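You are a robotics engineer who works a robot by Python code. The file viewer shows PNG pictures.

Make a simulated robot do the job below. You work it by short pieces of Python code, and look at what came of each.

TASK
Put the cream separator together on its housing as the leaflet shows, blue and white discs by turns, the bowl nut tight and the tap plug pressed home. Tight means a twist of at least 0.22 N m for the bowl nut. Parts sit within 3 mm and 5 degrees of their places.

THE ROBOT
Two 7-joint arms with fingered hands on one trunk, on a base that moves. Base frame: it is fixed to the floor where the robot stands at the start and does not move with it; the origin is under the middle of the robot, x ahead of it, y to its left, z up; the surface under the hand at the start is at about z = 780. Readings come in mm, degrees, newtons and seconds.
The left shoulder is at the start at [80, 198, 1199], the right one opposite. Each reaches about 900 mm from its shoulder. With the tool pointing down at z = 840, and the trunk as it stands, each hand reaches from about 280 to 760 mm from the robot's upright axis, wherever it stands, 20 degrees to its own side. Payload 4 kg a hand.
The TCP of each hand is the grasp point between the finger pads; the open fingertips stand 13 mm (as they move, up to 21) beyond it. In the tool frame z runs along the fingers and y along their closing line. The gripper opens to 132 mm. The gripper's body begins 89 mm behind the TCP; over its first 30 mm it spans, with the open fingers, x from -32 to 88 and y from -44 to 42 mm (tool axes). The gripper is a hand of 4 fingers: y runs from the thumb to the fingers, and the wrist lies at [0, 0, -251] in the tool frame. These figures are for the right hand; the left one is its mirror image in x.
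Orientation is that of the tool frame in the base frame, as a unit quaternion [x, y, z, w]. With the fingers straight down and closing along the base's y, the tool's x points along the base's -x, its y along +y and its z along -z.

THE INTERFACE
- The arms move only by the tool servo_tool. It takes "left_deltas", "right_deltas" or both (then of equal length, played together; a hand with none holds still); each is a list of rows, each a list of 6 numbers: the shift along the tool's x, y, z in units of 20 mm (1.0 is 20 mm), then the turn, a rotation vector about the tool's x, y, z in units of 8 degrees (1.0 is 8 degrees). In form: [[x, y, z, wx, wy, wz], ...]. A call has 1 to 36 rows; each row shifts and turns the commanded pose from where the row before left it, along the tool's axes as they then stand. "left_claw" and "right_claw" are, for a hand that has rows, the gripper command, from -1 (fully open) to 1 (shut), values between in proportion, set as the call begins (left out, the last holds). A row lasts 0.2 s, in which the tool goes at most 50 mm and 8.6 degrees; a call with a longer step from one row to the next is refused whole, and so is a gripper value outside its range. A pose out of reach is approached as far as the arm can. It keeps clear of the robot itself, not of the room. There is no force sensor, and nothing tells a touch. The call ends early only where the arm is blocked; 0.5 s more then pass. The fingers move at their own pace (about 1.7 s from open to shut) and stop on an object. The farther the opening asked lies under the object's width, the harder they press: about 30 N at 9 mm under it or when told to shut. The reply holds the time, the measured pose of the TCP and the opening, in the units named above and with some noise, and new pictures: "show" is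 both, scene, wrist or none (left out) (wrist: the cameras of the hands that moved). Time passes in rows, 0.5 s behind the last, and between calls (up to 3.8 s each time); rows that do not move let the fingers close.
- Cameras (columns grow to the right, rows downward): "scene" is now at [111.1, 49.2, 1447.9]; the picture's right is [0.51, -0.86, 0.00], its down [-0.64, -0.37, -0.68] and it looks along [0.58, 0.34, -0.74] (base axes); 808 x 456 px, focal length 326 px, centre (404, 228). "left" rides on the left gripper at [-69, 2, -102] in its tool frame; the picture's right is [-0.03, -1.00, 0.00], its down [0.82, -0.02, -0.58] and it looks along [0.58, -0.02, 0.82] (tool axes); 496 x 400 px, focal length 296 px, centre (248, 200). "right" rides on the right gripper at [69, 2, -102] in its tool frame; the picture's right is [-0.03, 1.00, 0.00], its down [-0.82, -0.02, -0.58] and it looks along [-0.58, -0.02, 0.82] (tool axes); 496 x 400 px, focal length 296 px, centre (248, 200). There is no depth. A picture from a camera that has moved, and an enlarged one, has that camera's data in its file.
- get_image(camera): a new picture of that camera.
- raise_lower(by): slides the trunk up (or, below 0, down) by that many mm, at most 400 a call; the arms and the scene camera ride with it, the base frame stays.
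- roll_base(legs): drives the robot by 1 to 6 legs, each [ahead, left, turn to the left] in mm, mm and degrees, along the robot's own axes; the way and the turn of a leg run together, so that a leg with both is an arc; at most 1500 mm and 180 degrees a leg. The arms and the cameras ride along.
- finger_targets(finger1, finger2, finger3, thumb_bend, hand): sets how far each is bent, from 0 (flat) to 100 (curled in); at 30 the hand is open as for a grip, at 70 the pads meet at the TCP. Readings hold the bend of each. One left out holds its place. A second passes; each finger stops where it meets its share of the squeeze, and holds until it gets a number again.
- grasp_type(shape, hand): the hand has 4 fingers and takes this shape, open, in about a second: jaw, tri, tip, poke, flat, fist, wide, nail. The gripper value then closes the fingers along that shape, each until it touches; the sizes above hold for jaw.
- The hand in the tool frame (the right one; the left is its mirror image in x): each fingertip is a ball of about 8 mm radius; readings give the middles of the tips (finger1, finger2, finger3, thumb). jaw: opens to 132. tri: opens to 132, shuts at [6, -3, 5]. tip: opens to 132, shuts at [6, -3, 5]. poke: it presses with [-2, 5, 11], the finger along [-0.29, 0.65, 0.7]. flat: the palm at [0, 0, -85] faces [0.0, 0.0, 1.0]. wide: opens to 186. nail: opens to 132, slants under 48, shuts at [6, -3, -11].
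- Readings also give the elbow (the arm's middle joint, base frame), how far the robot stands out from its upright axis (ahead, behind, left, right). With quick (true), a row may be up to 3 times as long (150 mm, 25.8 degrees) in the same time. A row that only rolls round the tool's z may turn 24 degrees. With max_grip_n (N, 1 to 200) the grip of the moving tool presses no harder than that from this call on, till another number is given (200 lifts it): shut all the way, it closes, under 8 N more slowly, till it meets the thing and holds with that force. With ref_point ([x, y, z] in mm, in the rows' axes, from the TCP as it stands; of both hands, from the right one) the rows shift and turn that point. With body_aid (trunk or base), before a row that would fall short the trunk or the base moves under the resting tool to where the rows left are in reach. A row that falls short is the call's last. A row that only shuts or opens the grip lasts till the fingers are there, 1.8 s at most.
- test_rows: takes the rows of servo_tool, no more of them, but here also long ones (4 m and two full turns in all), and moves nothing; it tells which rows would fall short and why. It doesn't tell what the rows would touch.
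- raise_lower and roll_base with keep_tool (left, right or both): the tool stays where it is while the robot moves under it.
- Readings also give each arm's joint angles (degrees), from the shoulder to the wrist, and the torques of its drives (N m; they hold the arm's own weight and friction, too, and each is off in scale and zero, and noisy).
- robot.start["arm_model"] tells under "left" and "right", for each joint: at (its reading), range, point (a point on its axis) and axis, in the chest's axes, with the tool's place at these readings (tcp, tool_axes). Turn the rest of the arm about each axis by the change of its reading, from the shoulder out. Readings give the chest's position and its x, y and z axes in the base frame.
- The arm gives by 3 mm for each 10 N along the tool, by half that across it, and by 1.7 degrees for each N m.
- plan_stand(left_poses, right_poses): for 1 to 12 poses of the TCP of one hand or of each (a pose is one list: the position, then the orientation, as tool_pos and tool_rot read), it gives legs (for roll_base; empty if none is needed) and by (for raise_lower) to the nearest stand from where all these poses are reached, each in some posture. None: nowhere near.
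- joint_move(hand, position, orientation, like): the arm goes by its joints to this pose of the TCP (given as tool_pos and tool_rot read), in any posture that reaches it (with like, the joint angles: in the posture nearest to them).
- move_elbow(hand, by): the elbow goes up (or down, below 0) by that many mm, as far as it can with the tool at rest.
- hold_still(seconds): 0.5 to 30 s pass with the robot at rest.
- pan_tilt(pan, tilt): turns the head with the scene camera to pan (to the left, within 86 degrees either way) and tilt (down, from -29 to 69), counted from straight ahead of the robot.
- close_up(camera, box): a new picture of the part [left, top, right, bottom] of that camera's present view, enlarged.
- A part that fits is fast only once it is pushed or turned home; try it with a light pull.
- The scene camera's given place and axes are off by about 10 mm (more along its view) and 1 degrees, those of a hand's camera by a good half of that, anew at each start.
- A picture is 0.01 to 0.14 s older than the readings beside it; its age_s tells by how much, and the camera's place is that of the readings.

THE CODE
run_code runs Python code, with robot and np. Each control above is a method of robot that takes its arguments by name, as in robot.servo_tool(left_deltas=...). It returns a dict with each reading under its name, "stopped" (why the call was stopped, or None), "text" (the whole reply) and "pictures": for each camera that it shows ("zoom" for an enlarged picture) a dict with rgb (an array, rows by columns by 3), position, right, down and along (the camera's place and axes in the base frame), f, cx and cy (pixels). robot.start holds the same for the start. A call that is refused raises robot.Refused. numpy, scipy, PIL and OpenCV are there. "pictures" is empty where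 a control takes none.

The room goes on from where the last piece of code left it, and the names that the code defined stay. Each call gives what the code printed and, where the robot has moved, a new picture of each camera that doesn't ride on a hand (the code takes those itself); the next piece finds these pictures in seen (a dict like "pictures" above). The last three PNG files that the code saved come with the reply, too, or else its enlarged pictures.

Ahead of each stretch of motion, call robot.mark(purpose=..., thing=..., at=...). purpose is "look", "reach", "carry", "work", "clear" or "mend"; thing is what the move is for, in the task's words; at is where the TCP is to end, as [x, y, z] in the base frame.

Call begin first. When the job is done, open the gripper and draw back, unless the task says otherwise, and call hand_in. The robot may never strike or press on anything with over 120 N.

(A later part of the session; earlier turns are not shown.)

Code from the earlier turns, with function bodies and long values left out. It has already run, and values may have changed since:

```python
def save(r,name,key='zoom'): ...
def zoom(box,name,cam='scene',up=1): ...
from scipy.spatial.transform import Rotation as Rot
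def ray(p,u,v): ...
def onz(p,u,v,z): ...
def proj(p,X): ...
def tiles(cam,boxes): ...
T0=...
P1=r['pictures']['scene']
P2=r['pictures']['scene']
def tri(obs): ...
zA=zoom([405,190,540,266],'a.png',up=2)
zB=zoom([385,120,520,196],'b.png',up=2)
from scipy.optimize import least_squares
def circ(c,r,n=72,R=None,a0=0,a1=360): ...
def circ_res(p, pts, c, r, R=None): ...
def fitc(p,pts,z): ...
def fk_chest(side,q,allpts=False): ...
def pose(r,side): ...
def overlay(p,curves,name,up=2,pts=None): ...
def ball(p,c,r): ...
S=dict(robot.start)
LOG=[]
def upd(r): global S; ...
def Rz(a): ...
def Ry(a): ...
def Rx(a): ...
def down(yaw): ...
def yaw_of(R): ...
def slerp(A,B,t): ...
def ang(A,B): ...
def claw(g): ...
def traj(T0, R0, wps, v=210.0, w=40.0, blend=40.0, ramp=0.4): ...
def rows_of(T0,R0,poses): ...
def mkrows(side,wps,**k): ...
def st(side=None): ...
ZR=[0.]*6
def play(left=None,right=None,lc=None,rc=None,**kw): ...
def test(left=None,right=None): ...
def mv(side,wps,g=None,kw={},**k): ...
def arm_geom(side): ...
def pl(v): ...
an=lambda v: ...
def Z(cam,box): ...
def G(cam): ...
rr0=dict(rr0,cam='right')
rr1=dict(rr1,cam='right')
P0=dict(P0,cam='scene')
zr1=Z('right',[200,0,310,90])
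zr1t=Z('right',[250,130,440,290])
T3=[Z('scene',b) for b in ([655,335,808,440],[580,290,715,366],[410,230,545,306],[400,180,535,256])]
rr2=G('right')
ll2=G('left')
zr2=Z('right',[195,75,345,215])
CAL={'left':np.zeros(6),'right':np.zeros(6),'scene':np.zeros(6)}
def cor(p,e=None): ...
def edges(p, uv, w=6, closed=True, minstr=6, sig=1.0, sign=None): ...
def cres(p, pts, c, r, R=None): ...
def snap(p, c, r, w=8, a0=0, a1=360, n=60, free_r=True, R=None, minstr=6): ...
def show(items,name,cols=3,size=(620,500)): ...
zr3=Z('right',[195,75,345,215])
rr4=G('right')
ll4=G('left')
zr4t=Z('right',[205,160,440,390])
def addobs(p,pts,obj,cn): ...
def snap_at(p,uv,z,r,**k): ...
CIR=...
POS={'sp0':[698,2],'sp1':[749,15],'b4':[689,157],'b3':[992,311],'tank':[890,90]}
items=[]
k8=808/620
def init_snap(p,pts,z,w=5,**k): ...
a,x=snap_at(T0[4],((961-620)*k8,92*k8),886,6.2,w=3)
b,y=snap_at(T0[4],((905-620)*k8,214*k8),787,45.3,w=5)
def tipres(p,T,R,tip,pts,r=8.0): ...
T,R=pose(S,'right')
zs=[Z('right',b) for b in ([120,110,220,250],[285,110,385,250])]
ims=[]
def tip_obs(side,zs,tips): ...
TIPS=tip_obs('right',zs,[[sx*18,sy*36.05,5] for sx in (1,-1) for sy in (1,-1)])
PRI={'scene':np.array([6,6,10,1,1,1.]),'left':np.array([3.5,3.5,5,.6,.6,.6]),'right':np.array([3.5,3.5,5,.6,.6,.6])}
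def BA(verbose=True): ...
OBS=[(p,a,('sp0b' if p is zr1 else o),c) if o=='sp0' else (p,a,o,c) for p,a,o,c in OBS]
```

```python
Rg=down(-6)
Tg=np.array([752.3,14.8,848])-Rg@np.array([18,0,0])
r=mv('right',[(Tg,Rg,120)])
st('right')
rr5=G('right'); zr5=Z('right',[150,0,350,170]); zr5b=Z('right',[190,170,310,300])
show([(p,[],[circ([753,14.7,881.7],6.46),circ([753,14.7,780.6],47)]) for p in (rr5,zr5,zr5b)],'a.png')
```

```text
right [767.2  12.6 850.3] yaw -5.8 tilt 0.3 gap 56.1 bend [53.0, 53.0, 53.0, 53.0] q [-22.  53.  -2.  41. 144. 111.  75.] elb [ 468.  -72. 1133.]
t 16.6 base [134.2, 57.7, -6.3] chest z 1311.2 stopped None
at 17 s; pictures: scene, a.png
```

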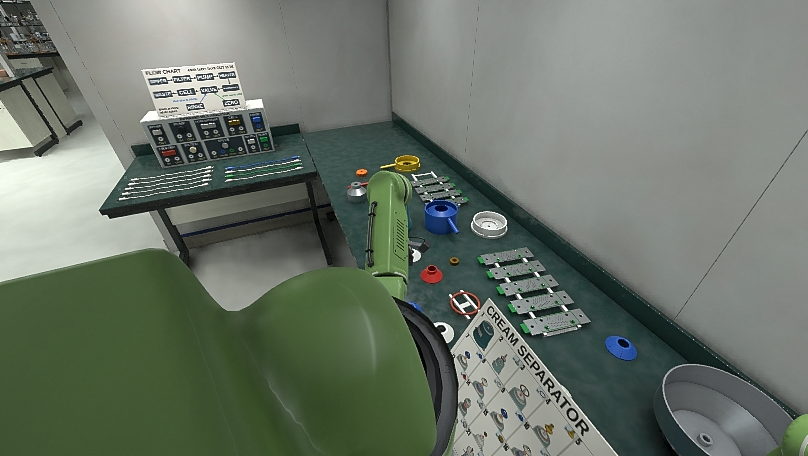

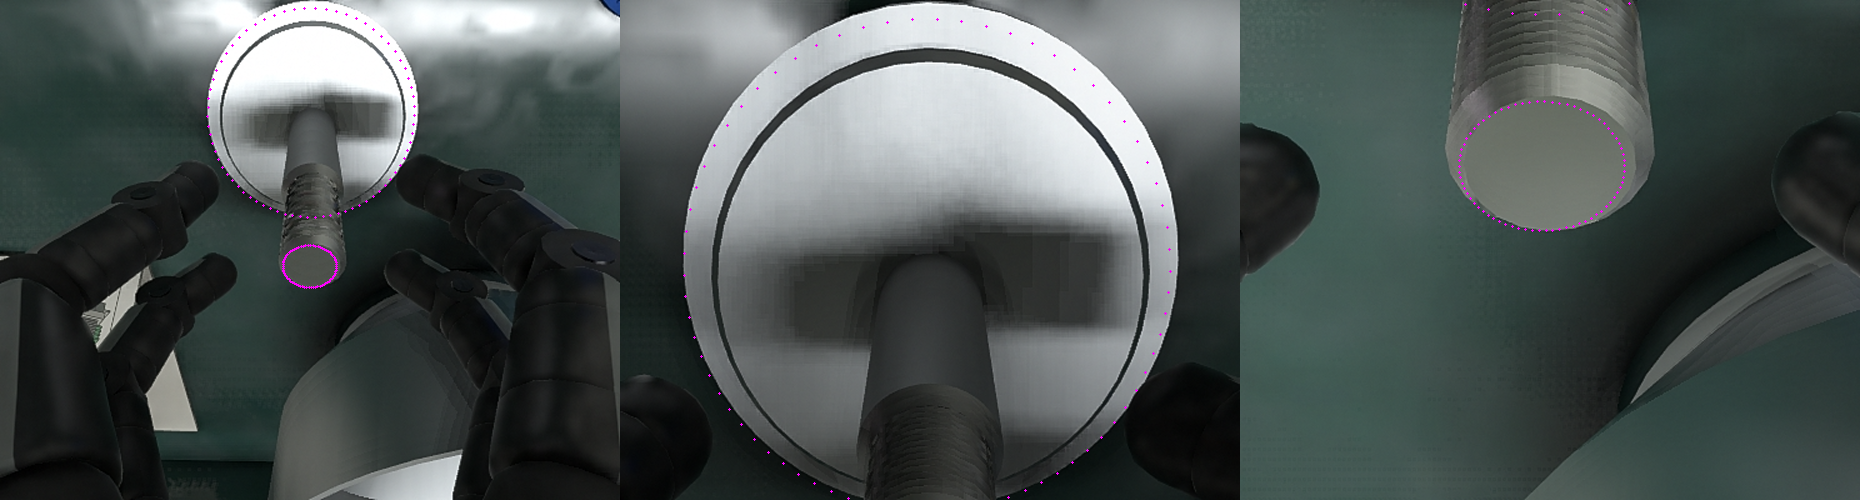

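```python
a,x=snap(zr5b,[752.5,15,881.7],6.6,w=8); b,y=snap(zr5,[751,15.5,783],47,w=14); print(x,y)
addobs(zr5b,a,'sp1','sp_top'); addobs(zr5,b,'sp1','sp_out')
show([(zr5b,[a],[]),(zr5,[b],[])],'a.png')
OBS=[(p,a,('sp1a' if p is zr2 else o),c) if o=='sp1' else (p,a,o,c) for p,a,o,c in OBS]; POS['sp1a']=POS['sp1']
BA()
# given mount of hand cameras from the readings
def mount(p,T,R):
    M=np.stack([p['right'],p['down'],p['along']],1); return R.T@(p['position']-T),R.T@M
T,R=pose(S,'right'); print(mount(rr5,T,R)[0],rr5['position'],G('right')['position'])
T,R=pose(robot.start,'right'); print(mount(rr0,T,R)[0])
```

```text
[752.8  15.4   6.7] [750.7  15.7  46.9]
left [0.0, 0.0, 0.0, 0.0, 0.0, 0.0] +- [3.5, 3.5, 5.0, 0.6, 0.6, 0.6]
right [0.35, -0.65, -0.0, -0.29, -0.23, 0.09] +- [0.2, 0.2, 0.64, 0.05, 0.06, 0.08]
scene [1.75, -1.63, 1.01, -0.35, -0.33, 1.08] +- [3.41, 3.23, 1.47, 0.19, 0.25, 0.12]
d_hole r 13.99 z 798.6(0.8); d_rim r 38.11 z 779.5(0.8); d_top r 19.07 z 798.6(0.8); sp_out r 46.72 z 782.0(0.7); sp_top r 6.45 z 883.5(0.6); tk_out r 110.72 z 901.8(0.8)
b3 999.3 308.3 (1.7); b4 691.7 158.1 (0.5); sp0 700.9 -0.0 (0.4); sp0b 701.7 0.6 (0.4); sp1 751.7 15.3 (0.4); sp1a 751.0 15.1 (0.5); tank 917.6 81.8 (1.0)
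[0.5, 0.9, 0.7, 1.4, 0.4, 0.4, 2.8, 1.2, 0.2, 0.2, 0.4, 0.2, 0.2, 0.2, 0.4, 1.0, 0.4, 0.3, 0.3, 0.5, 0.7, 1.2, 0.7, 4.6, 0.3, 0.3, 0.2, 0.4]
[  68.4    1.8 -101.8] [698.9  21.6 951.8] [698.9  21.6 951.8]
[  68.5    0.9 -100.1]
at 17 s; pictures: a.png
```

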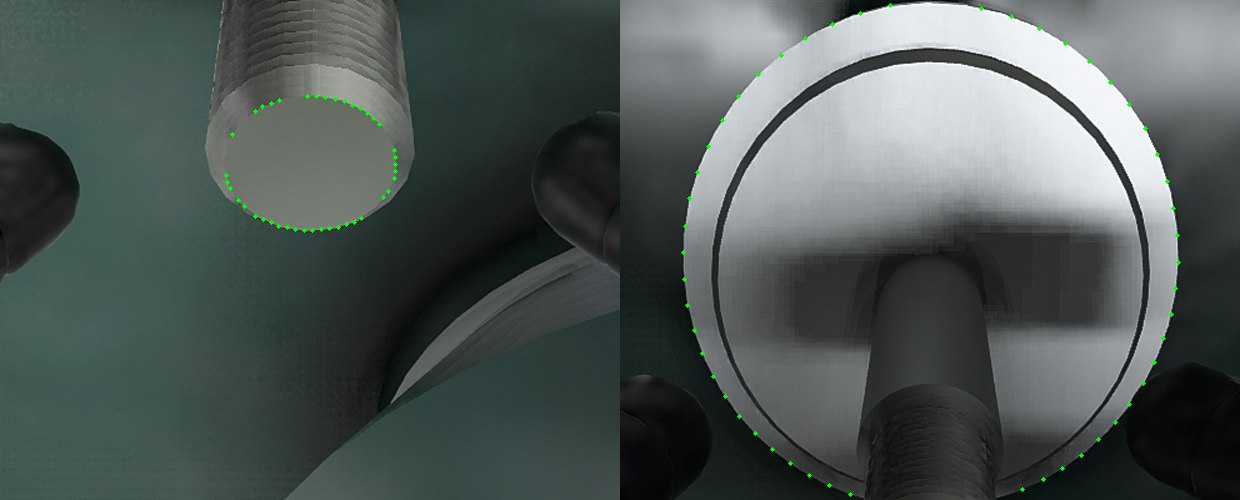

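```python
np.set_printoptions(precision=2)
print([l['t'] for l in LOG])
def mt(p,l,side):
    T,R=pose(l,side); t,M=mount(p,T,R); return t,M
M0=mt(rr0,robot.start,'right')[1]
for p,l in ((rr0,robot.start),(rr1,LOG[1]),(rr2,LOG[2]),(zr3,LOG[3]),(rr4,LOG[4]),(rr5,LOG[5])):
    t,M=mt(p,l,'right'); print(t,np.degrees(Rot.from_matrix(M@M0.T).as_rotvec()),l['right_tool_pos'])
M0=mt(ll2,LOG[2],'left')[1]
for p,l in ((ll2,LOG[2]),(ll4,LOG[4]),(G('left'),LOG[5])):
    t,M=mt(p,l,'left'); print(t,np.degrees(Rot.from_matrix(M@M0.T).as_rotvec()),l['left_tool_pos'])
np.set_printoptions(precision=1)
```

```text
[4.9, 6.7, 9.9, 13.3, 14.9, 16.6]
[  68.5     0.9  -100.06] [-0.  0. -0.] [635.3, 24.1, 997.1]
[  68.44    2.68 -101.33] [ 0.22  0.01 -0.03] [714.6, -8.0, 1095.1]
[  68.93    3.44 -101.48] [ 0.13  0.13 -0.08] [705.7, -0.2, 937.1]
[  68.82    3.25 -101.49] [ 0.06  0.15 -0.06] [705.6, -0.5, 936.9]
[  68.8     1.97 -102.29] [-0.04 -0.08 -0.04] [766.5, 17.1, 935.5]
[  68.45    1.82 -101.78] [0.03 0.14 0.05] [767.2, 12.6, 850.3]
[ -70.09    0.61 -102.08] [ 0. -0. -0.] [477.0, 503.5, 961.8]
[ -69.73    1.39 -103.11] [-0.03  0.07 -0.06] [500.2, 673.1, 999.0]
[ -68.76    2.38 -104.09] [ 0.09 -0.11  0.15] [497.1, 671.5, 1001.1]
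at 17 s; pictures: none, as the robot has not moved
```

```python
def avgM(Ms): return Rot.from_matrix(np.array(Ms)).mean().as_matrix()
MNT={'right':(np.array([68.7,2.0,-101.7]),avgM([mt(p,l,'right')[1] for p,l in ((rr0,robot.start),(rr1,LOG[1]),(rr2,LOG[2]),(rr4,LOG[4]),(rr5,LOG[5]))])),
     'left':(np.array([-69.3,1.7,-102.5]),avgM([mt(p,l,'left')[1] for p,l in ((ll2,LOG[2]),(ll4,LOG[4]),(G('left'),LOG[5]))]))}
def tool_of(p):
    t,M0=MNT[p['cam']]; M=np.stack([p['right'],p['down'],p['along']],1); U,_,Vt=np.linalg.svd(M); R=U@Vt@M0.T
    return np.array(p['position'])-R@t,R
def tp(side): return tool_of(Z(side,[0,0,496,400]))
TIPS=[(z,*tool_of(z),f,pts) for z,T,R,f,pts in TIPS]
def vkey(p): return (p['cam'],)+tuple(np.round(p['position'],1))
NU={}
def BA(verbose=True,snu=(1.0,0.08)):
    cams=['left','right','scene']; cn=sorted({o[3] for o in OBS}); on=sorted({o[2] for o in OBS}); vs=sorted({vkey(o[0]) for o in OBS})
    x0=np.r_[np.concatenate([CAL[c] for c in cams]),np.concatenate([CIR[c] for c in cn]),np.concatenate([POS[o] for o in on]),np.concatenate([NU.get(v,np.zeros(6)) for v in vs])].astype(float)
    n1=18+2*len(cn); n2=n1+2*len(on); sn=np.array([snu[0]]*3+[snu[1]]*3)
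    def unpack(x):
        return ({c:x[6*i:6*i+6] for i,c in enumerate(cams)},{c:x[18+2*i:20+2*i] for i,c in enumerate(cn)},{o:x[n1+2*i:n1+2+2*i] for i,o in enumerate(on)},{v:x[n2+6*i:n2+6*i+6] for i,v in enumerate(vs)})
    def res(x,sep=False):
        ca,ci,po,nu=unpack(x); out=[]; cache={}
        for p,pts,o,c in OBS:
            if id(p) not in cache: cache[id(p)]=cor(p,ca[p['cam']]+nu[vkey(p)])
            r=cres(cache[id(p)],pts,[*po[o],ci[c][1]],ci[c][0])
            out.append(r if sep else np.tanh(r/1.5)*1.5/0.4*np.sqrt(6/max(len(pts),6))+0.05*r)
        for p,T,R,f,pts in TIPS:
            r=tipres(cor(p,ca[p['cam']]),T,R,f,pts); out.append(r if sep else r/0.3*np.sqrt(2/max(len(pts),2)))
        if sep: return out
        out+= [ca[c]/PRI[c] for c in cams]+[nu[v]/sn for v in vs]
        return np.concatenate(out)
    s=least_squares(res,x0,x_scale='jac',max_nfev=40)
    ca,ci,po,nu=unpack(s.x); CAL.update(ca); CIR.update({k:list(v) for k,v in ci.items()}); POS.update({k:list(v) for k,v in po.items()}); NU.update(nu)
    sd=np.sqrt(np.diag(np.linalg.pinv(s.jac.T@s.jac))); sa,si,so,_=unpack(sd)
    for c in cams: print(c,np.round(ca[c],2).tolist(),'+-',np.round(sa[c],2).tolist())
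    print('; '.join('%s r %.2f z %.1f(%.1f)'%(c,*ci[c],si[c][1]) for c in cn))
    print('; '.join('%s %.1f %.1f (%.1f)'%(o,*po[o],so[o].max()) for o in on))
    if verbose:
        print([round(float(np.sqrt(np.mean(r**2))),1) for r in res(s.x,True)])
        for v in vs: print(v[0],np.array(v[1:]),np.round(nu[v],2).tolist())
OBS=[(p,a,{'sp0b':'sp0','sp1a':'sp1'}.get(o,o),c) for p,a,o,c in OBS]
BA()
```

```text
left [0.0, 0.0, 0.0, 0.0, 0.0, 0.0] +- [3.5, 3.5, 5.0, 0.6, 0.6, 0.6]
right [0.75, -0.46, -0.94, -0.44, -0.29, -0.07] +- [0.31, 0.21, 0.61, 0.06, 0.12, 0.16]
scene [4.81, -1.19, 0.05, -0.16, -0.46, 1.01] +- [2.5, 2.12, 2.63, 0.12, 0.23, 0.2]
d_hole r 13.94 z 800.2(1.5); d_rim r 38.03 z 781.1(1.5); d_top r 19.01 z 800.2(1.5); sp_out r 46.10 z 786.3(1.3); sp_top r 6.29 z 886.4(1.0); tk_out r 113.66 z 897.1(1.4)
b3 1003.0 309.8 (2.9); b4 691.7 157.9 (0.8); sp0 701.4 -0.1 (0.7); sp1 750.0 15.5 (0.7); tank 923.7 83.6 (1.8)
[0.1, 0.1, 0.1, 0.2, 0.2, 0.2, 0.2, 0.2, 0.1, 0.1, 0.2, 0.1, 0.2, 0.2, 0.3, 0.6, 0.2, 0.2, 0.1, 0.4, 0.2, 0.1, 0.3, 0.2, 0.3, 0.3, 0.3, 0.3]
right [ 567.    25.  1097.3] [0.1, 1.05, 0.11, -0.02, -0.05, -0.04]
right [ 567.3   25.5 1097.5] [0.24, 0.25, -0.15, -0.0, -0.02, -0.01]
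right [ 637.1   10.4 1038.3] [0.18, 0.17, 0.07, -0.01, 0.04, 0.02]
right [ 647.3    2.3 1196.7] [-0.53, -0.17, -0.93, -0.03, 0.02, 0.04]
right [ 698.5   26.6 1037.9] [0.29, -1.42, 0.34, 0.09, 0.0, -0.02]
right [698.9  21.6 951.8] [-0.29, 0.02, 0.49, -0.05, -0.0, 0.0]
scene [ 111.1   49.2 1447.9] [0.07, -0.05, 0.11, -0.0, -0.02, 0.01]
scene [ 164.4  126.9 1566.4] [0.06, 0.02, -0.11, -0.0, 0.02, -0.01]
at 17 s; pictures: none, as the robot has not moved
```

```python
def fit_body(obs,c0,R0=None,tilt=False):
    # obs: [(picture,pts,r,h)], returns centre (h=0) and R
    R0=np.eye(3) if R0 is None else R0
    qs=[cor(o[0]) for o in obs]
    def f(x):
        R=Rot.from_rotvec([x[3],x[4],0]).as_matrix()@R0 if tilt else R0
        return np.concatenate([cres(q,o[1],x[:3]+R[:,2]*o[3],o[2],R) for q,o in zip(qs,obs)])
    s=least_squares(f,np.r_[c0,0,0] if tilt else np.array(c0,float),loss='cauchy',f_scale=0.7,x_scale='jac')
    R=Rot.from_rotvec([s.x[3],s.x[4],0]).as_matrix()@R0 if tilt else R0
    return s.x[:3],R,float(np.median(np.abs(s.fun)))
c,Rb,e=fit_body([(zr5b,a,6.29,100.1),(zr5,b,46.1,0)],[750,15,786]); T,R=tool_of(zr5)
print(c,e,T,'in tool',R.T@(c+[0,0,57]-T))
def dmove(side,d,R1=None,g=None,v=60,kw={},**k):
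    T,R=pose(S,side); return mv(side,[(T+np.array(d,float),R if R1 is None else R1,v)],g=g,kw=kw,**k)
want=c+[0,0,62]-R@np.array([18,0,0]); print(want-T)
d=want-T; 
r=dmove('right',d,g=30)
r=play(right=[ZR],rc=1.0,max_grip_n=20)
st('right'); print(S['right_fingertips'])
p=G('right'); show([(p,[],[]),(Z('right',[150,0,350,170]),[],[])],'a.png')
```

```text
[749.7  15.9 786.7] 0.18034034171482305 [767.3  12.4 850.3] in tool [17.9  1.7  6.5]
[ 0.3  1.6 -1.5]
right [767.8  13.4 847.5] yaw -5.8 tilt 0.2 gap 11.2 bend [65.0, 70.0, 70.0, 64.0] q [-22.  53.  -2.  40. 144. 110.  76.] elb [ 470.  -71. 1135.]
t 18.6 base [134.2, 57.7, -6.3] chest z 1311.2 stopped None
[[18.5, 16.9, 5.6], [-18.9, 7.2, 5.4], [-18.0, -5.9, 6.5], [18.4, -17.8, 5.8]]
at 19 s; pictures: scene, a.png
```

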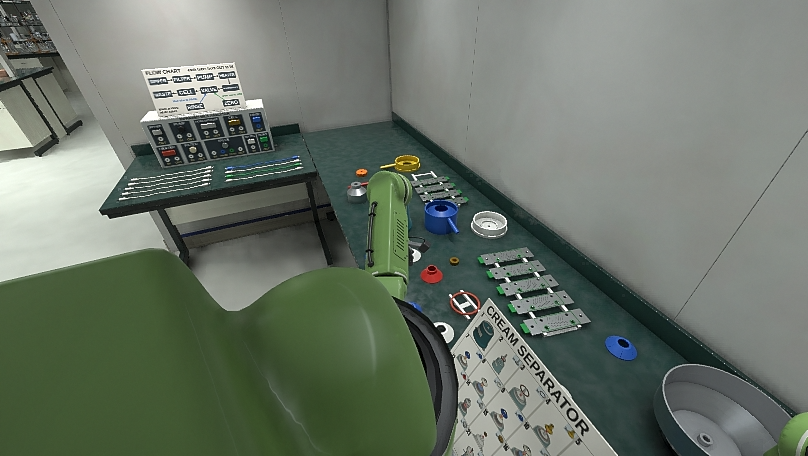

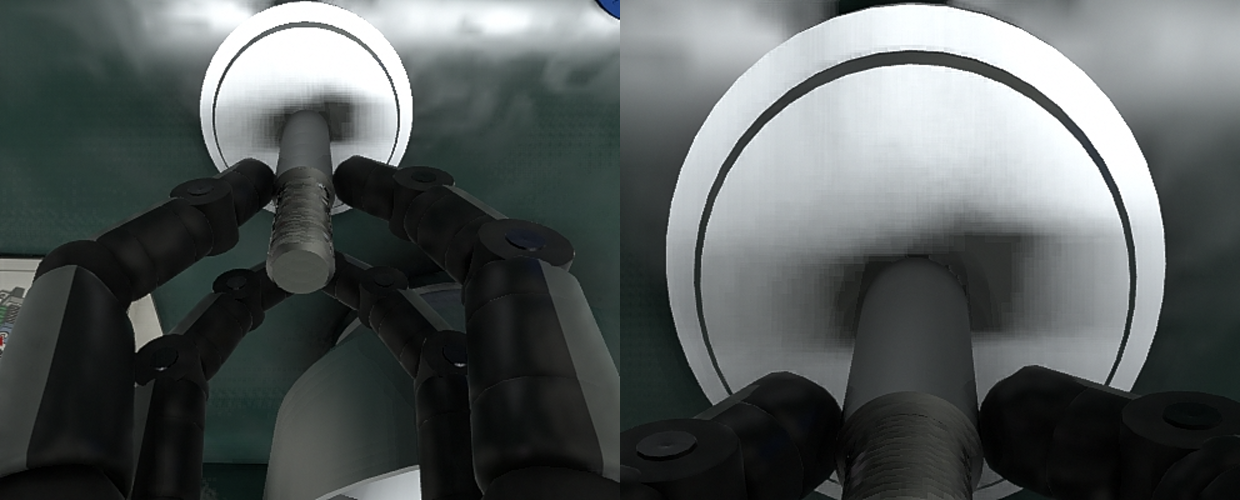

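```python
robot.mark(purpose="carry", thing="bowl base with spindle", at=[760,1160,1040])
T,R=pose(S,'right')
r=mv('right',[(T+[0,0,30],R,70),(T+[-50,5,125],R,170)],kw=dict(max_grip_n=28))
r=upd(robot.raise_lower(by=100))
st()
p=G('right'); P4=G('scene')
show([(p,[],[]),(G('left'),[],[])],'a.png')
T4=[Z('scene',b) for b in ([340,170,475,246],[400,200,535,276],[400,260,535,336],[530,340,665,416])]
show([(p,[],[]) for p in T4],'b.png',cols=2,size=(808,456))
```

```text
left [ 497.9  671.3 1099.5] yaw -49.5 tilt 0.3 gap 132.0 bend [30.0, 30.0, 30.0, 30.0] q [ 65.  11.  76.  24. 121. 146. 102.] elb [ 340.  415. 1271.]
right [ 716.6   17.5 1075.2] yaw -6.1 tilt 0.4 gap 11.9 bend [68.0, 72.0, 72.0, 65.0] q [-24.  31.  33.  52. 114. 155.  47.] elb [ 436.  -76. 1224.]
t 22.5 base [134.2, 57.7, -6.3] chest z 1408.8 stopped None
at 22 s; pictures: scene, a.png, b.png
```

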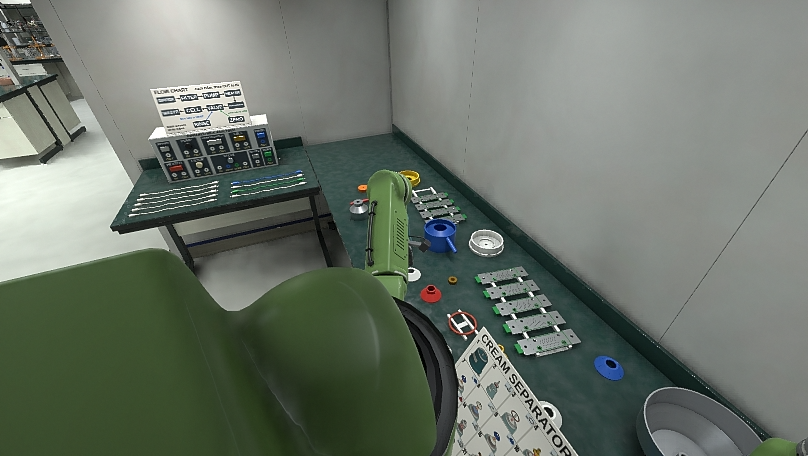

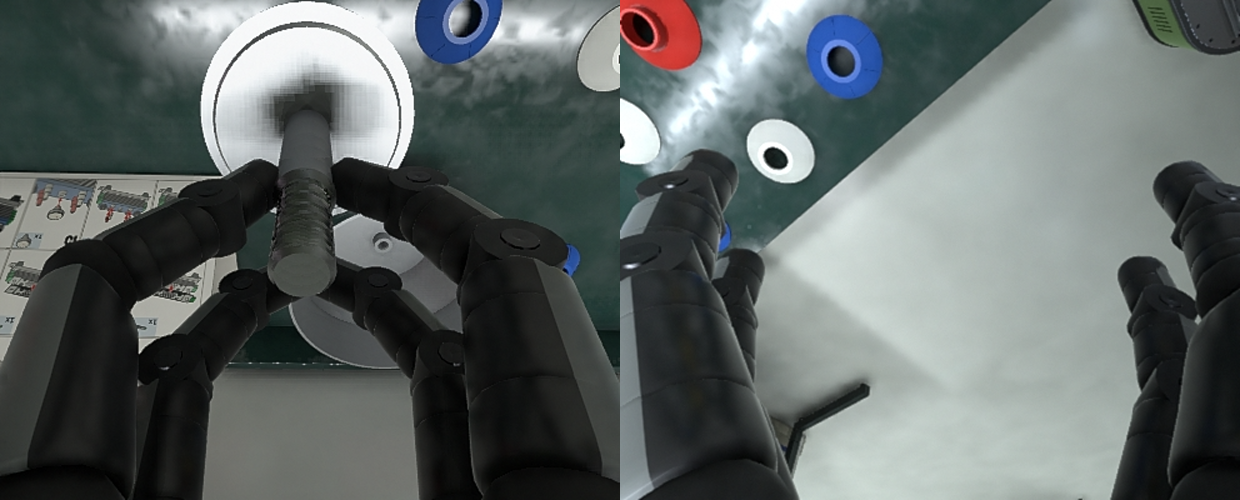

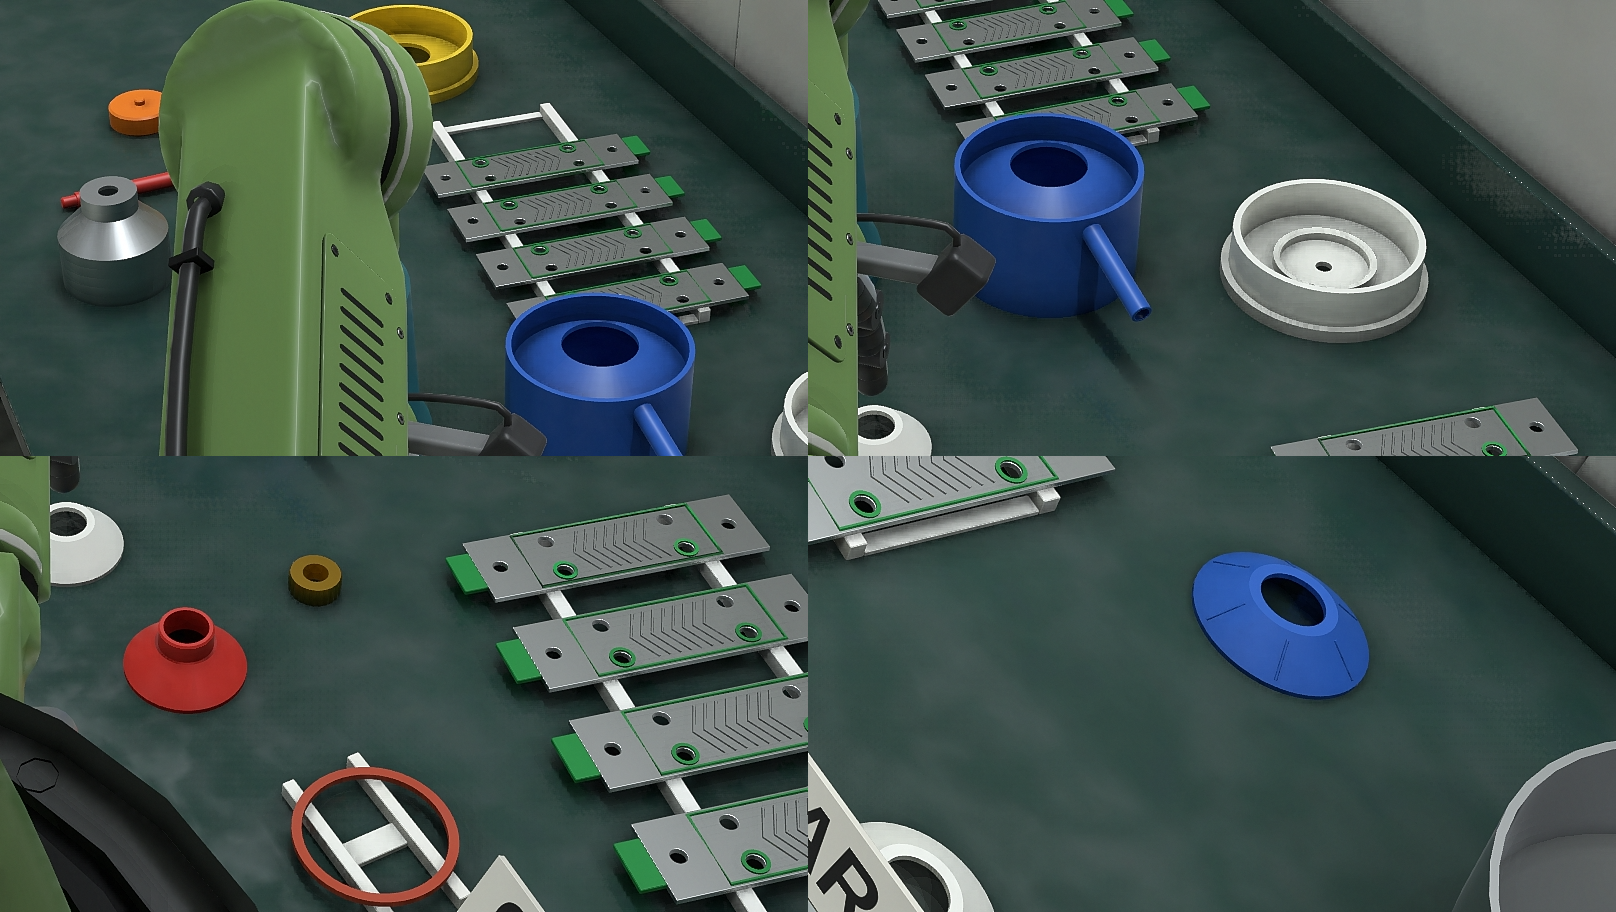

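```python
print('foot',tri([(cor(P1),285,291),(cor(P2),466,434),(cor(P0),358,341)]))
BEN=Rz(-6.3)
def ne(X): return (BEN.T@np.r_[X[:2],0])[:2]
def xy(n,e,z=0): return BEN@np.array([n,e,z],float)
print(ne(tri([(cor(P1),285,291),(cor(P2),466,434),(cor(P0),358,341)])[0]))
def legs_to(*goals):
    x,y,h=S['robot x, y, heading']; out=[]
    for g in goals:
        X=xy(g[0],g[1]); hh=(g[2] if len(g)>2 else 0)-6.3
        d=Rz(h).T@np.array([X[0]-x,X[1]-y,0]); out.append([float(d[0]),float(d[1]),float(hh-h)]); x,y,h=X[0],X[1],hh
    return out
L=legs_to((135,800),(170,1070)); print(L)
L=[[a,b,0.] for a,b,c in L]
r=upd(robot.roll_base(legs=L))
r=upd(robot.pan_tilt(pan=0,tilt=58))
st(); print(ne(S['robot x, y, heading']))
P5=G('scene'); show([(G('right'),[],[]),(G('left'),[],[])],'a.png')
```

```text
foot (array([533.3, 549.6,   9.2]), [array([-1. ,  1.3]), array([ 0.8, -1.3]), array([1.2, 0.5])])
[469.8 604.8]
[[7.9421095278682134, 727.9221083218176, 0.0], [34.999999999999936, 270.0000000000001, 0.0]]
left [ 650.2 1659.6 1101.4] yaw -49.5 tilt 0.3 gap 132.0 bend [30.0, 30.0, 30.0, 30.0] q [ 65.  11.  76.  24. 121. 146. 102.] elb [ 493. 1405. 1275.]
right [ 870.9 1007.  1073.2] yaw -5.7 tilt 0.5 gap 12.0 bend [68.0, 72.0, 72.0, 65.0] q [-24.  31.  33.  52. 114. 155.  47.] elb [ 590.  919. 1226.]
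t 31.4 base [288.2, 1042.8, -6.4] chest z 1408.6 stopped None
[ 172.  1068.1]
at 31 s; pictures: scene, a.png
```

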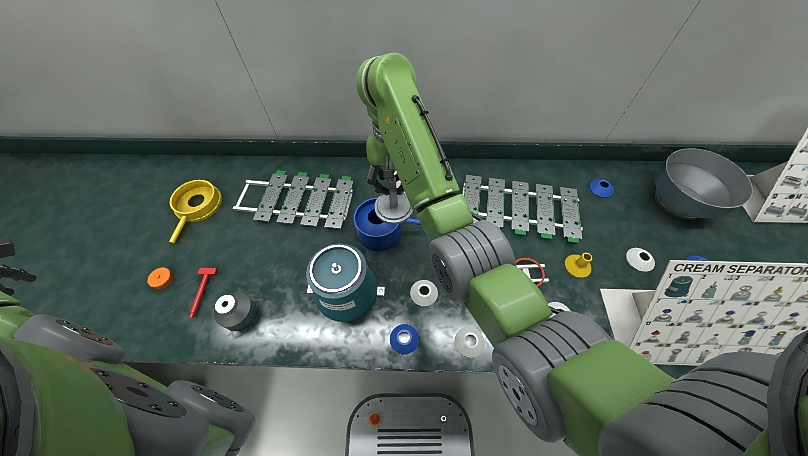

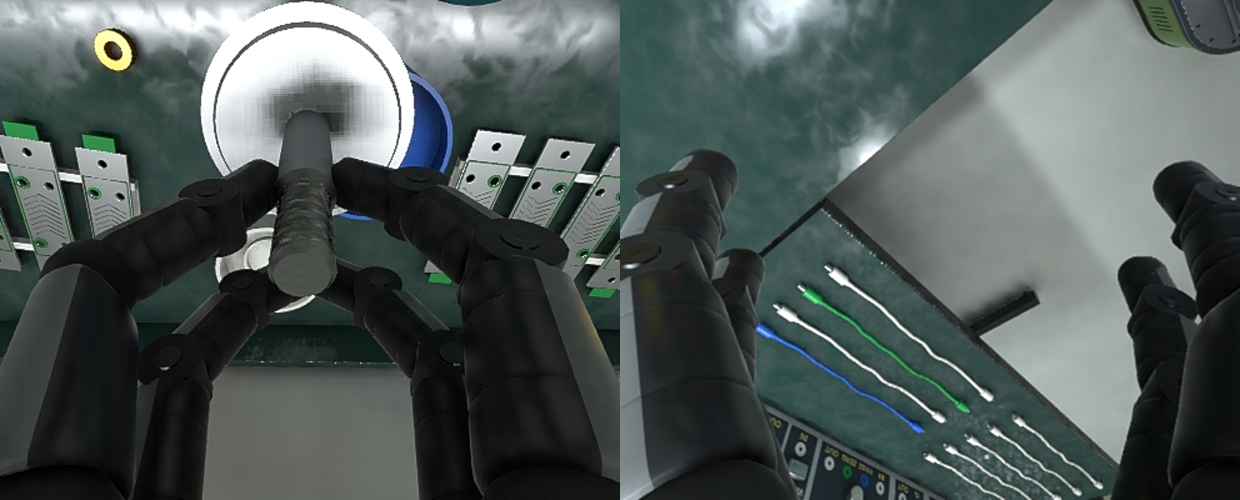

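```python
zH=Z('scene',[270,240,412,320]); zD=Z('scene',[500,225,660,315]); zE=Z('scene',[370,275,510,360]); zP=Z('scene',[125,255,275,340]); zY=Z('scene',[130,170,265,246]); zS=Z('scene',[325,175,460,255])
show([(zH,[],[])],'a.png',size=(1616,912))
show([(p,[],[]) for p in (zD,zE,zP,zY,zS)],'b.png',cols=2,size=(808,456))
```

```text
at 31 s; pictures: a.png, b.png
```

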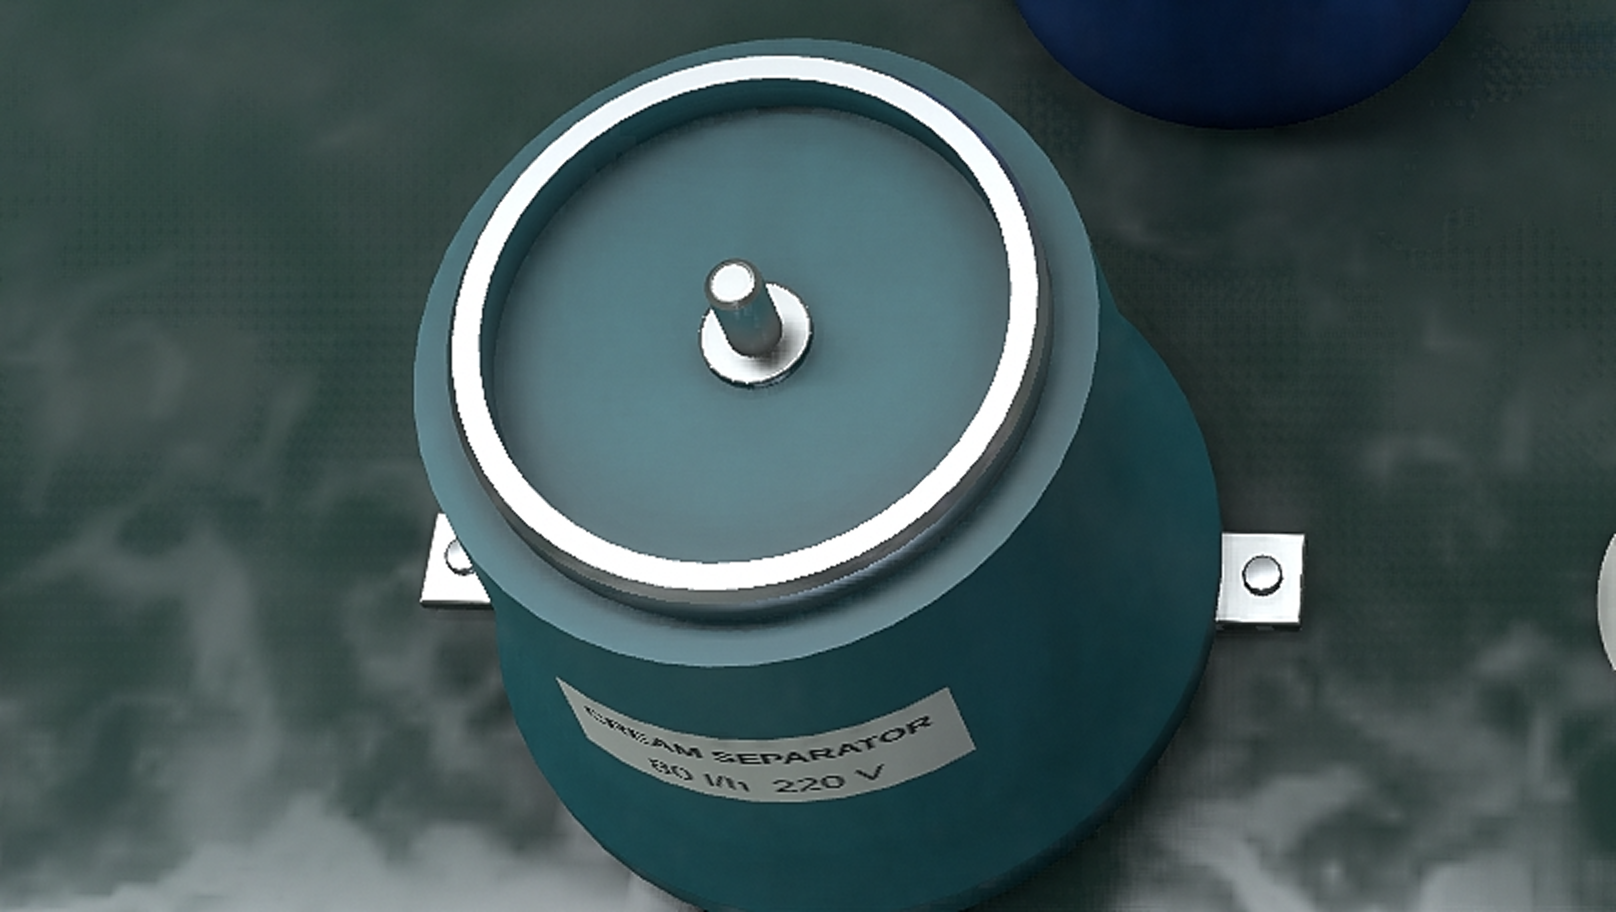

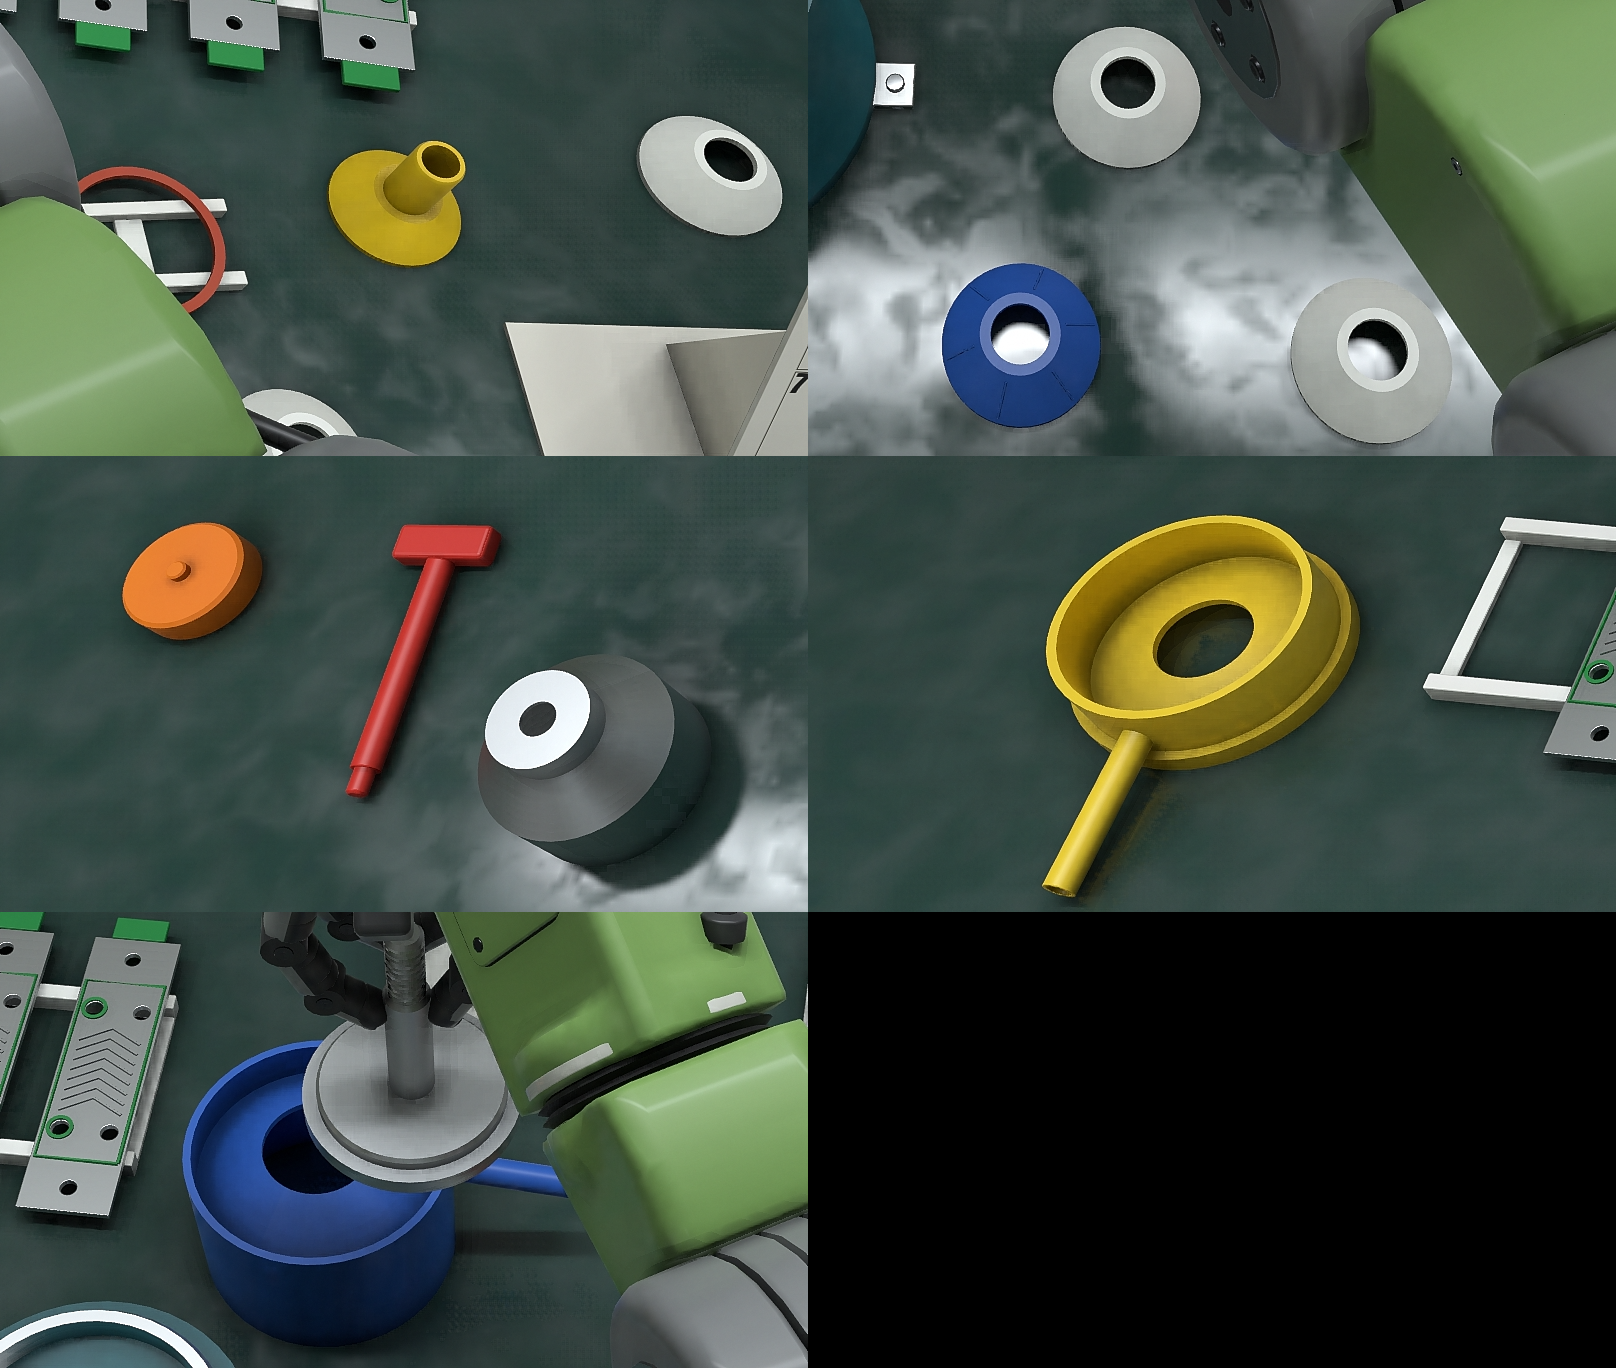

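```python
items=[]
def disc_obs(p,name,uv=None,w=5,add=True,hole=True):
    c=np.r_[POS[name],800.5] if uv is None else onz(cor(p),uv[0],uv[1],800.5)
    a,x=snap(p,c,13.95,w=w); b,y=snap(p,[x[0],x[1],781.3],38,w=w)
    if add: addobs(p,a,name,'d_hole'); addobs(p,b,name,'d_rim'); POS.setdefault(name,list(x[:2]))
    items.append((p,[a,b],[])); print(name,x,y); return x
disc_obs(zE,'w1',(1127-808,83)); disc_obs(zE,'b1',(1020-808,334)); disc_obs(zE,'w2',(1379-808,349)); disc_obs(zD,'w4',(730,160))
zA['cam']='scene'; zB['cam']='scene'
disc_obs(zA,'w1',(756/2,257/2)); disc_obs(zA,'b1',(327/2,239/2)); disc_obs(zA,'w2',(515/2,538/2)); disc_obs(zA,'b2',(773/2,805/2))
disc_obs(T4[3],'b3',(1293-808,598-456))
show(items,'a.png',size=(539,304))
items=[]
for p,pi,po,pt in ((zH,[(480,350),(780,78),(1011,280),(700,563),(560,170),(930,490)],[(453,350),(780,56),(1037,280),(700,590)],(733,282)),
                   (zB,[(603,442),(770,381),(934,445),(770,512)],[(587,442),(770,372),(950,445),(770,521)],(770,402))):
    a,x=init_snap(p,np.array(pi)/2,930,w=3,n=90); b,y=init_snap(p,np.array(po)/2,930,w=3,n=90); c,z=snap_at(p,np.array(pt)/2,950,4.5,w=3)
    print(x,y,z); items.append((p,[a,b,c],[])); addobs(p,a,'hs','h_in')
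    if p is zH: addobs(p,b,'hs','h_out')
    addobs(p,c,'hs','h_top')
POS['hs']=list(x[:2]); CIR.update(h_in=[57,930],h_out=[62,930],h_top=[4.5,950])
show(items,'b.png',size=(808,456))
BA(False)
```

```text
w1 [713.7 948.   13.8] [713.8 948.   38. ]
b1 [ 597.4 1017.1   13.9] [ 597.2 1017.    38.1]
w2 [569.8 852.6  13.8] [570.  852.4  38. ]
w4 [735.8 309.7  13.9] [735.9 309.6  38.1]
w1 [716.5 951.4  13.8] [716.7 951.6  38.2]
b1 [ 600.  1020.3   13.7] [ 600.1 1020.6   38.2]
w2 [572.2 855.5  13.8] [572.4 855.7  38.2]
b2 [572.9 724.7  13.8] [573.  724.9  38.1]
b3 [1002.4  310.2   13.9] [1002.5  310.2   38. ]
[ 749.7 1163.2   55.9] [ 749.7 1163.2   61.5] [ 746.7 1162.1    4.3]
[ 754.  1169.8   56.1] [ 754.1 1170.    61.7] [ 747.2 1160.5    3.9]
left [0.0, 0.0, 0.0, 0.0, 0.0, 0.0] +- [3.5, 3.5, 5.0, 0.6, 0.6, 0.6]
right [0.76, -0.45, -1.04, -0.44, -0.29, -0.07] +- [0.31, 0.2, 0.6, 0.05, 0.12, 0.16]
scene [5.48, -1.09, -0.13, -0.21, -0.55, 0.97] +- [1.79, 1.46, 2.01, 0.06, 0.14, 0.12]
d_hole r 13.88 z 800.9(1.0); d_rim r 37.96 z 781.9(1.1); d_top r 18.97 z 800.9(1.0); h_in r 55.74 z 931.9(0.9); h_out r 61.25 z 932.3(0.9); h_top r 4.28 z 946.8(0.9); sp_out r 46.09 z 786.4(1.2); sp_top r 6.29 z 886.6(0.9); tk_out r 113.59 z 897.3(1.4)
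b1 596.3 1018.0 (2.0); b2 570.0 723.2 (1.5); b3 1001.2 310.0 (1.5); b4 691.4 157.6 (0.8); hs 747.5 1163.7 (2.4); sp0 701.2 0.0 (0.6); sp1 749.9 15.6 (0.7); tank 923.4 83.6 (1.7); w1 712.6 949.2 (1.9); w2 569.1 853.6 (1.7); w4 735.2 312.3 (1.6)
at 31 s; pictures: a.png, b.png
```

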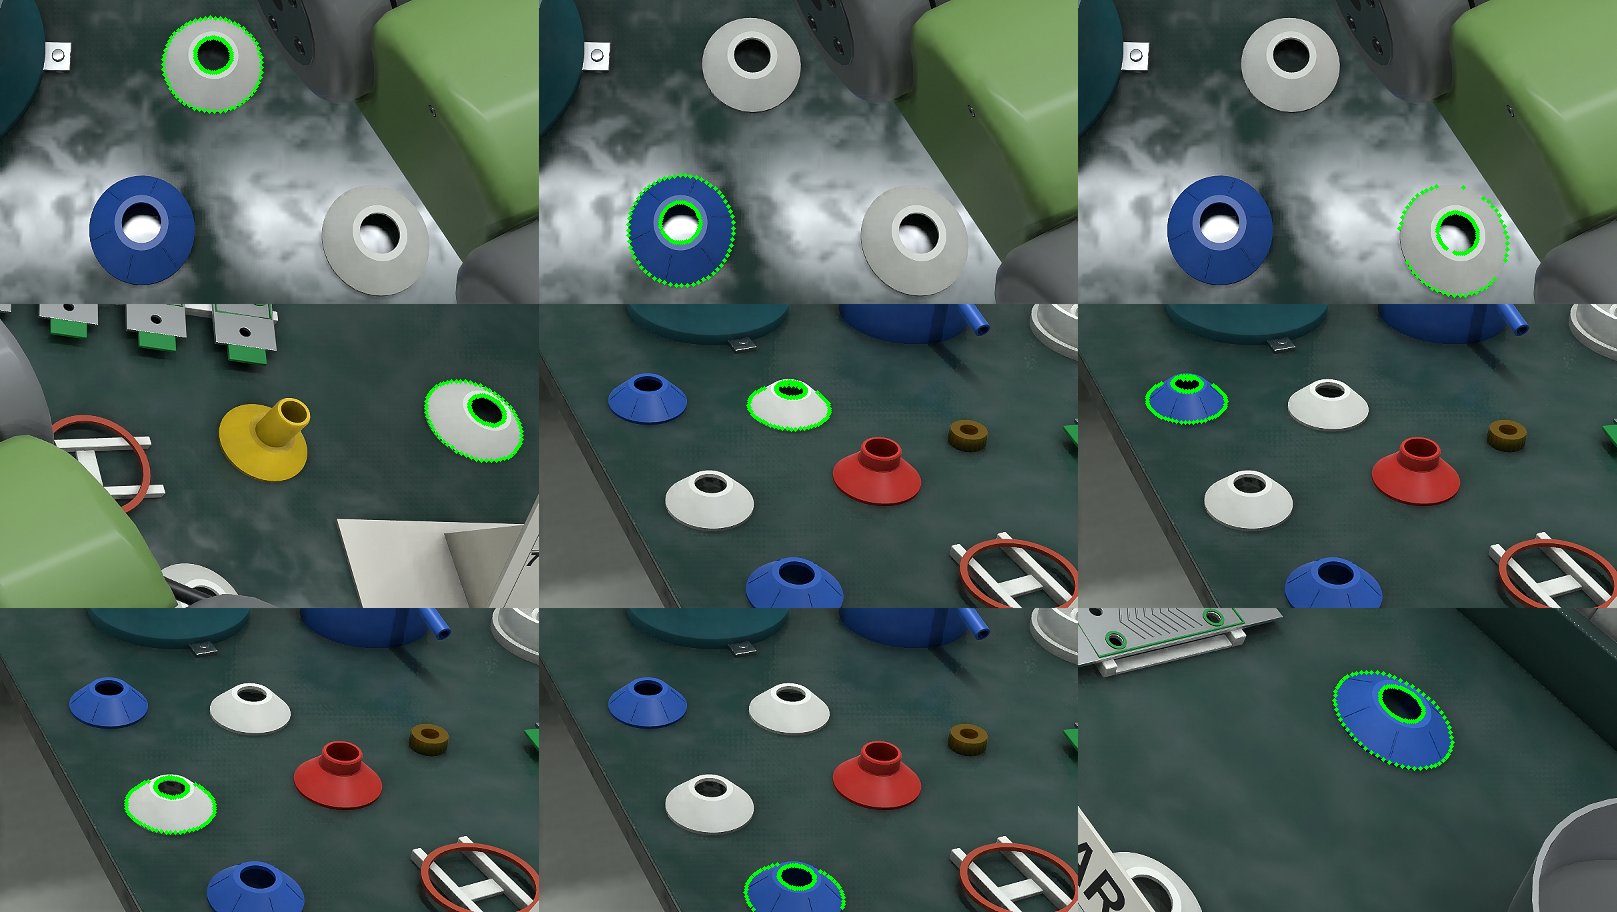

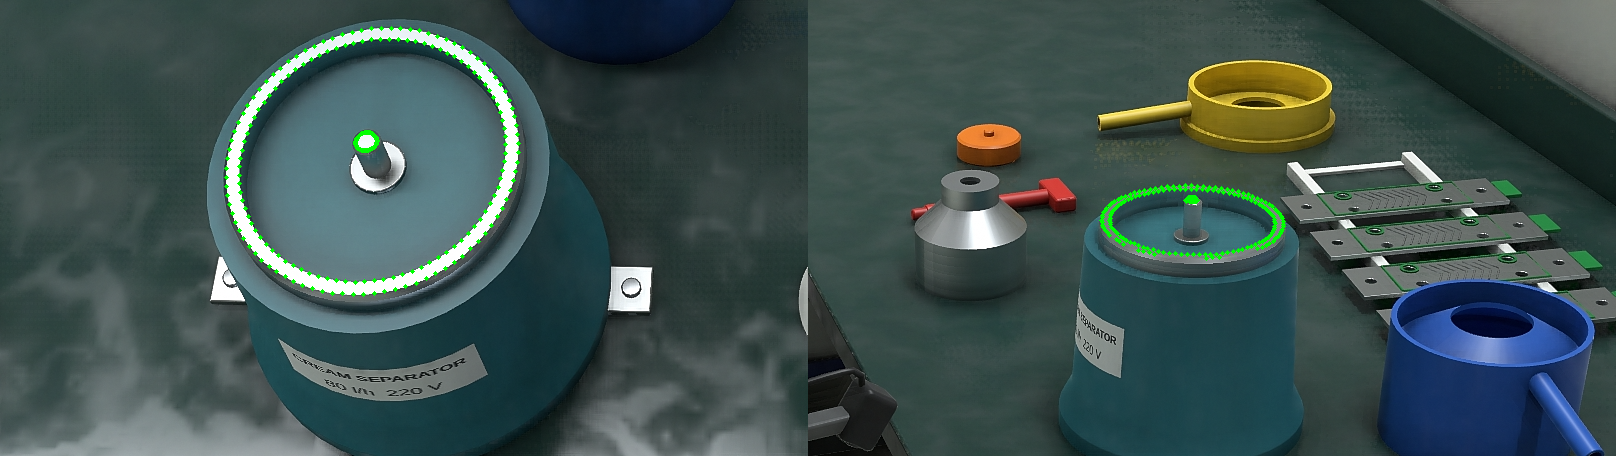

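```python
robot.mark(purpose="carry", thing="bowl base onto housing", at=[765,1162,990])
r=mv('right',[([750,1075,1035],down(-6))],v=160)
st('right')
p=G('right'); q=cor(p)
def box_for(p,curves,m=6):
    uv=np.vstack([proj(cor(p),c) for c in curves]); H,W=p['rgb'].shape[:2]
    lo=np.clip(uv.min(0)-m,0,[W-20,H-20]); hi=np.clip(uv.max(0)+m,20,[W,H]); return [lo[0],lo[1],hi[0],hi[1]]
def ZC(cam,*curves,m=8):
    return Z(cam,box_for(G(cam),curves,m))
HS=np.array(POS['hs'])
zh=ZC('right',circ([*HS,932],62)); zf=Z('right',[150,0,350,170]); zt=Z('right',[190,170,310,300])
a,x=snap(zh,[*HS,931.9],55.74,w=10,n=90); b,y=snap(zh,[x[0],x[1],932.2],61.25,w=4,n=90); c,z=snap(zh,[x[0],x[1],946.8],4.3,w=4); print(x,y,z)
T,R=tool_of(zf); cf=T+R@[18,0,61.3]
f,x1=snap(zf,cf,46.1,w=10); t_,x2=snap(zt,cf+[0,0,100.1],6.3,w=10); print(cf,x1,x2)
show([(p,[],[]),(zh,[a,b,c],[]),(zf,[f],[]),(zt,[t_],[])],'a.png',cols=2)
cb,Rb,e=fit_body([(zf,f,46.1,0),(zt,t_,6.29,100.1)],cf,tilt=True); print('flange',cb,np.degrees(Rb[:2,2]),e,'in tool',R.T@(cb-T),np.degrees(R.T@Rb[:,2])[:2])
ch,_,e=fit_body([(zh,a,55.74,0),(zh,b,61.25,0.2)],[*HS,932]); print('housing',ch,e)
```

```text
right [ 748.  1076.5 1035.3] yaw -6.0 tilt 0.1 gap 12.0 bend [67.0, 72.0, 72.0, 65.0] q [-37.   6.  45.  65. 114. 155.  60.] elb [ 495.  925. 1188.]
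t 33.2 base [288.2, 1042.8, -6.4] chest z 1432.2 stopped None
[ 748.2 1163.6   55.6] [ 748.2 1163.4   61.1] [ 748.  1163.1    4.1]
[ 729.6 1078.4  973.1] [ 729.1 1077.9   46.3] [ 729.8 1078.4    6.7]
flange [ 729.  1078.   973.7] [0.3 0.5] 0.23207444921106513 in tool [18.6 -0.4 60.7] [-0.3  0.7]
housing [ 748.4 1163.7  931.4] 0.15519003335093204
at 33 s; pictures: scene, a.png
```

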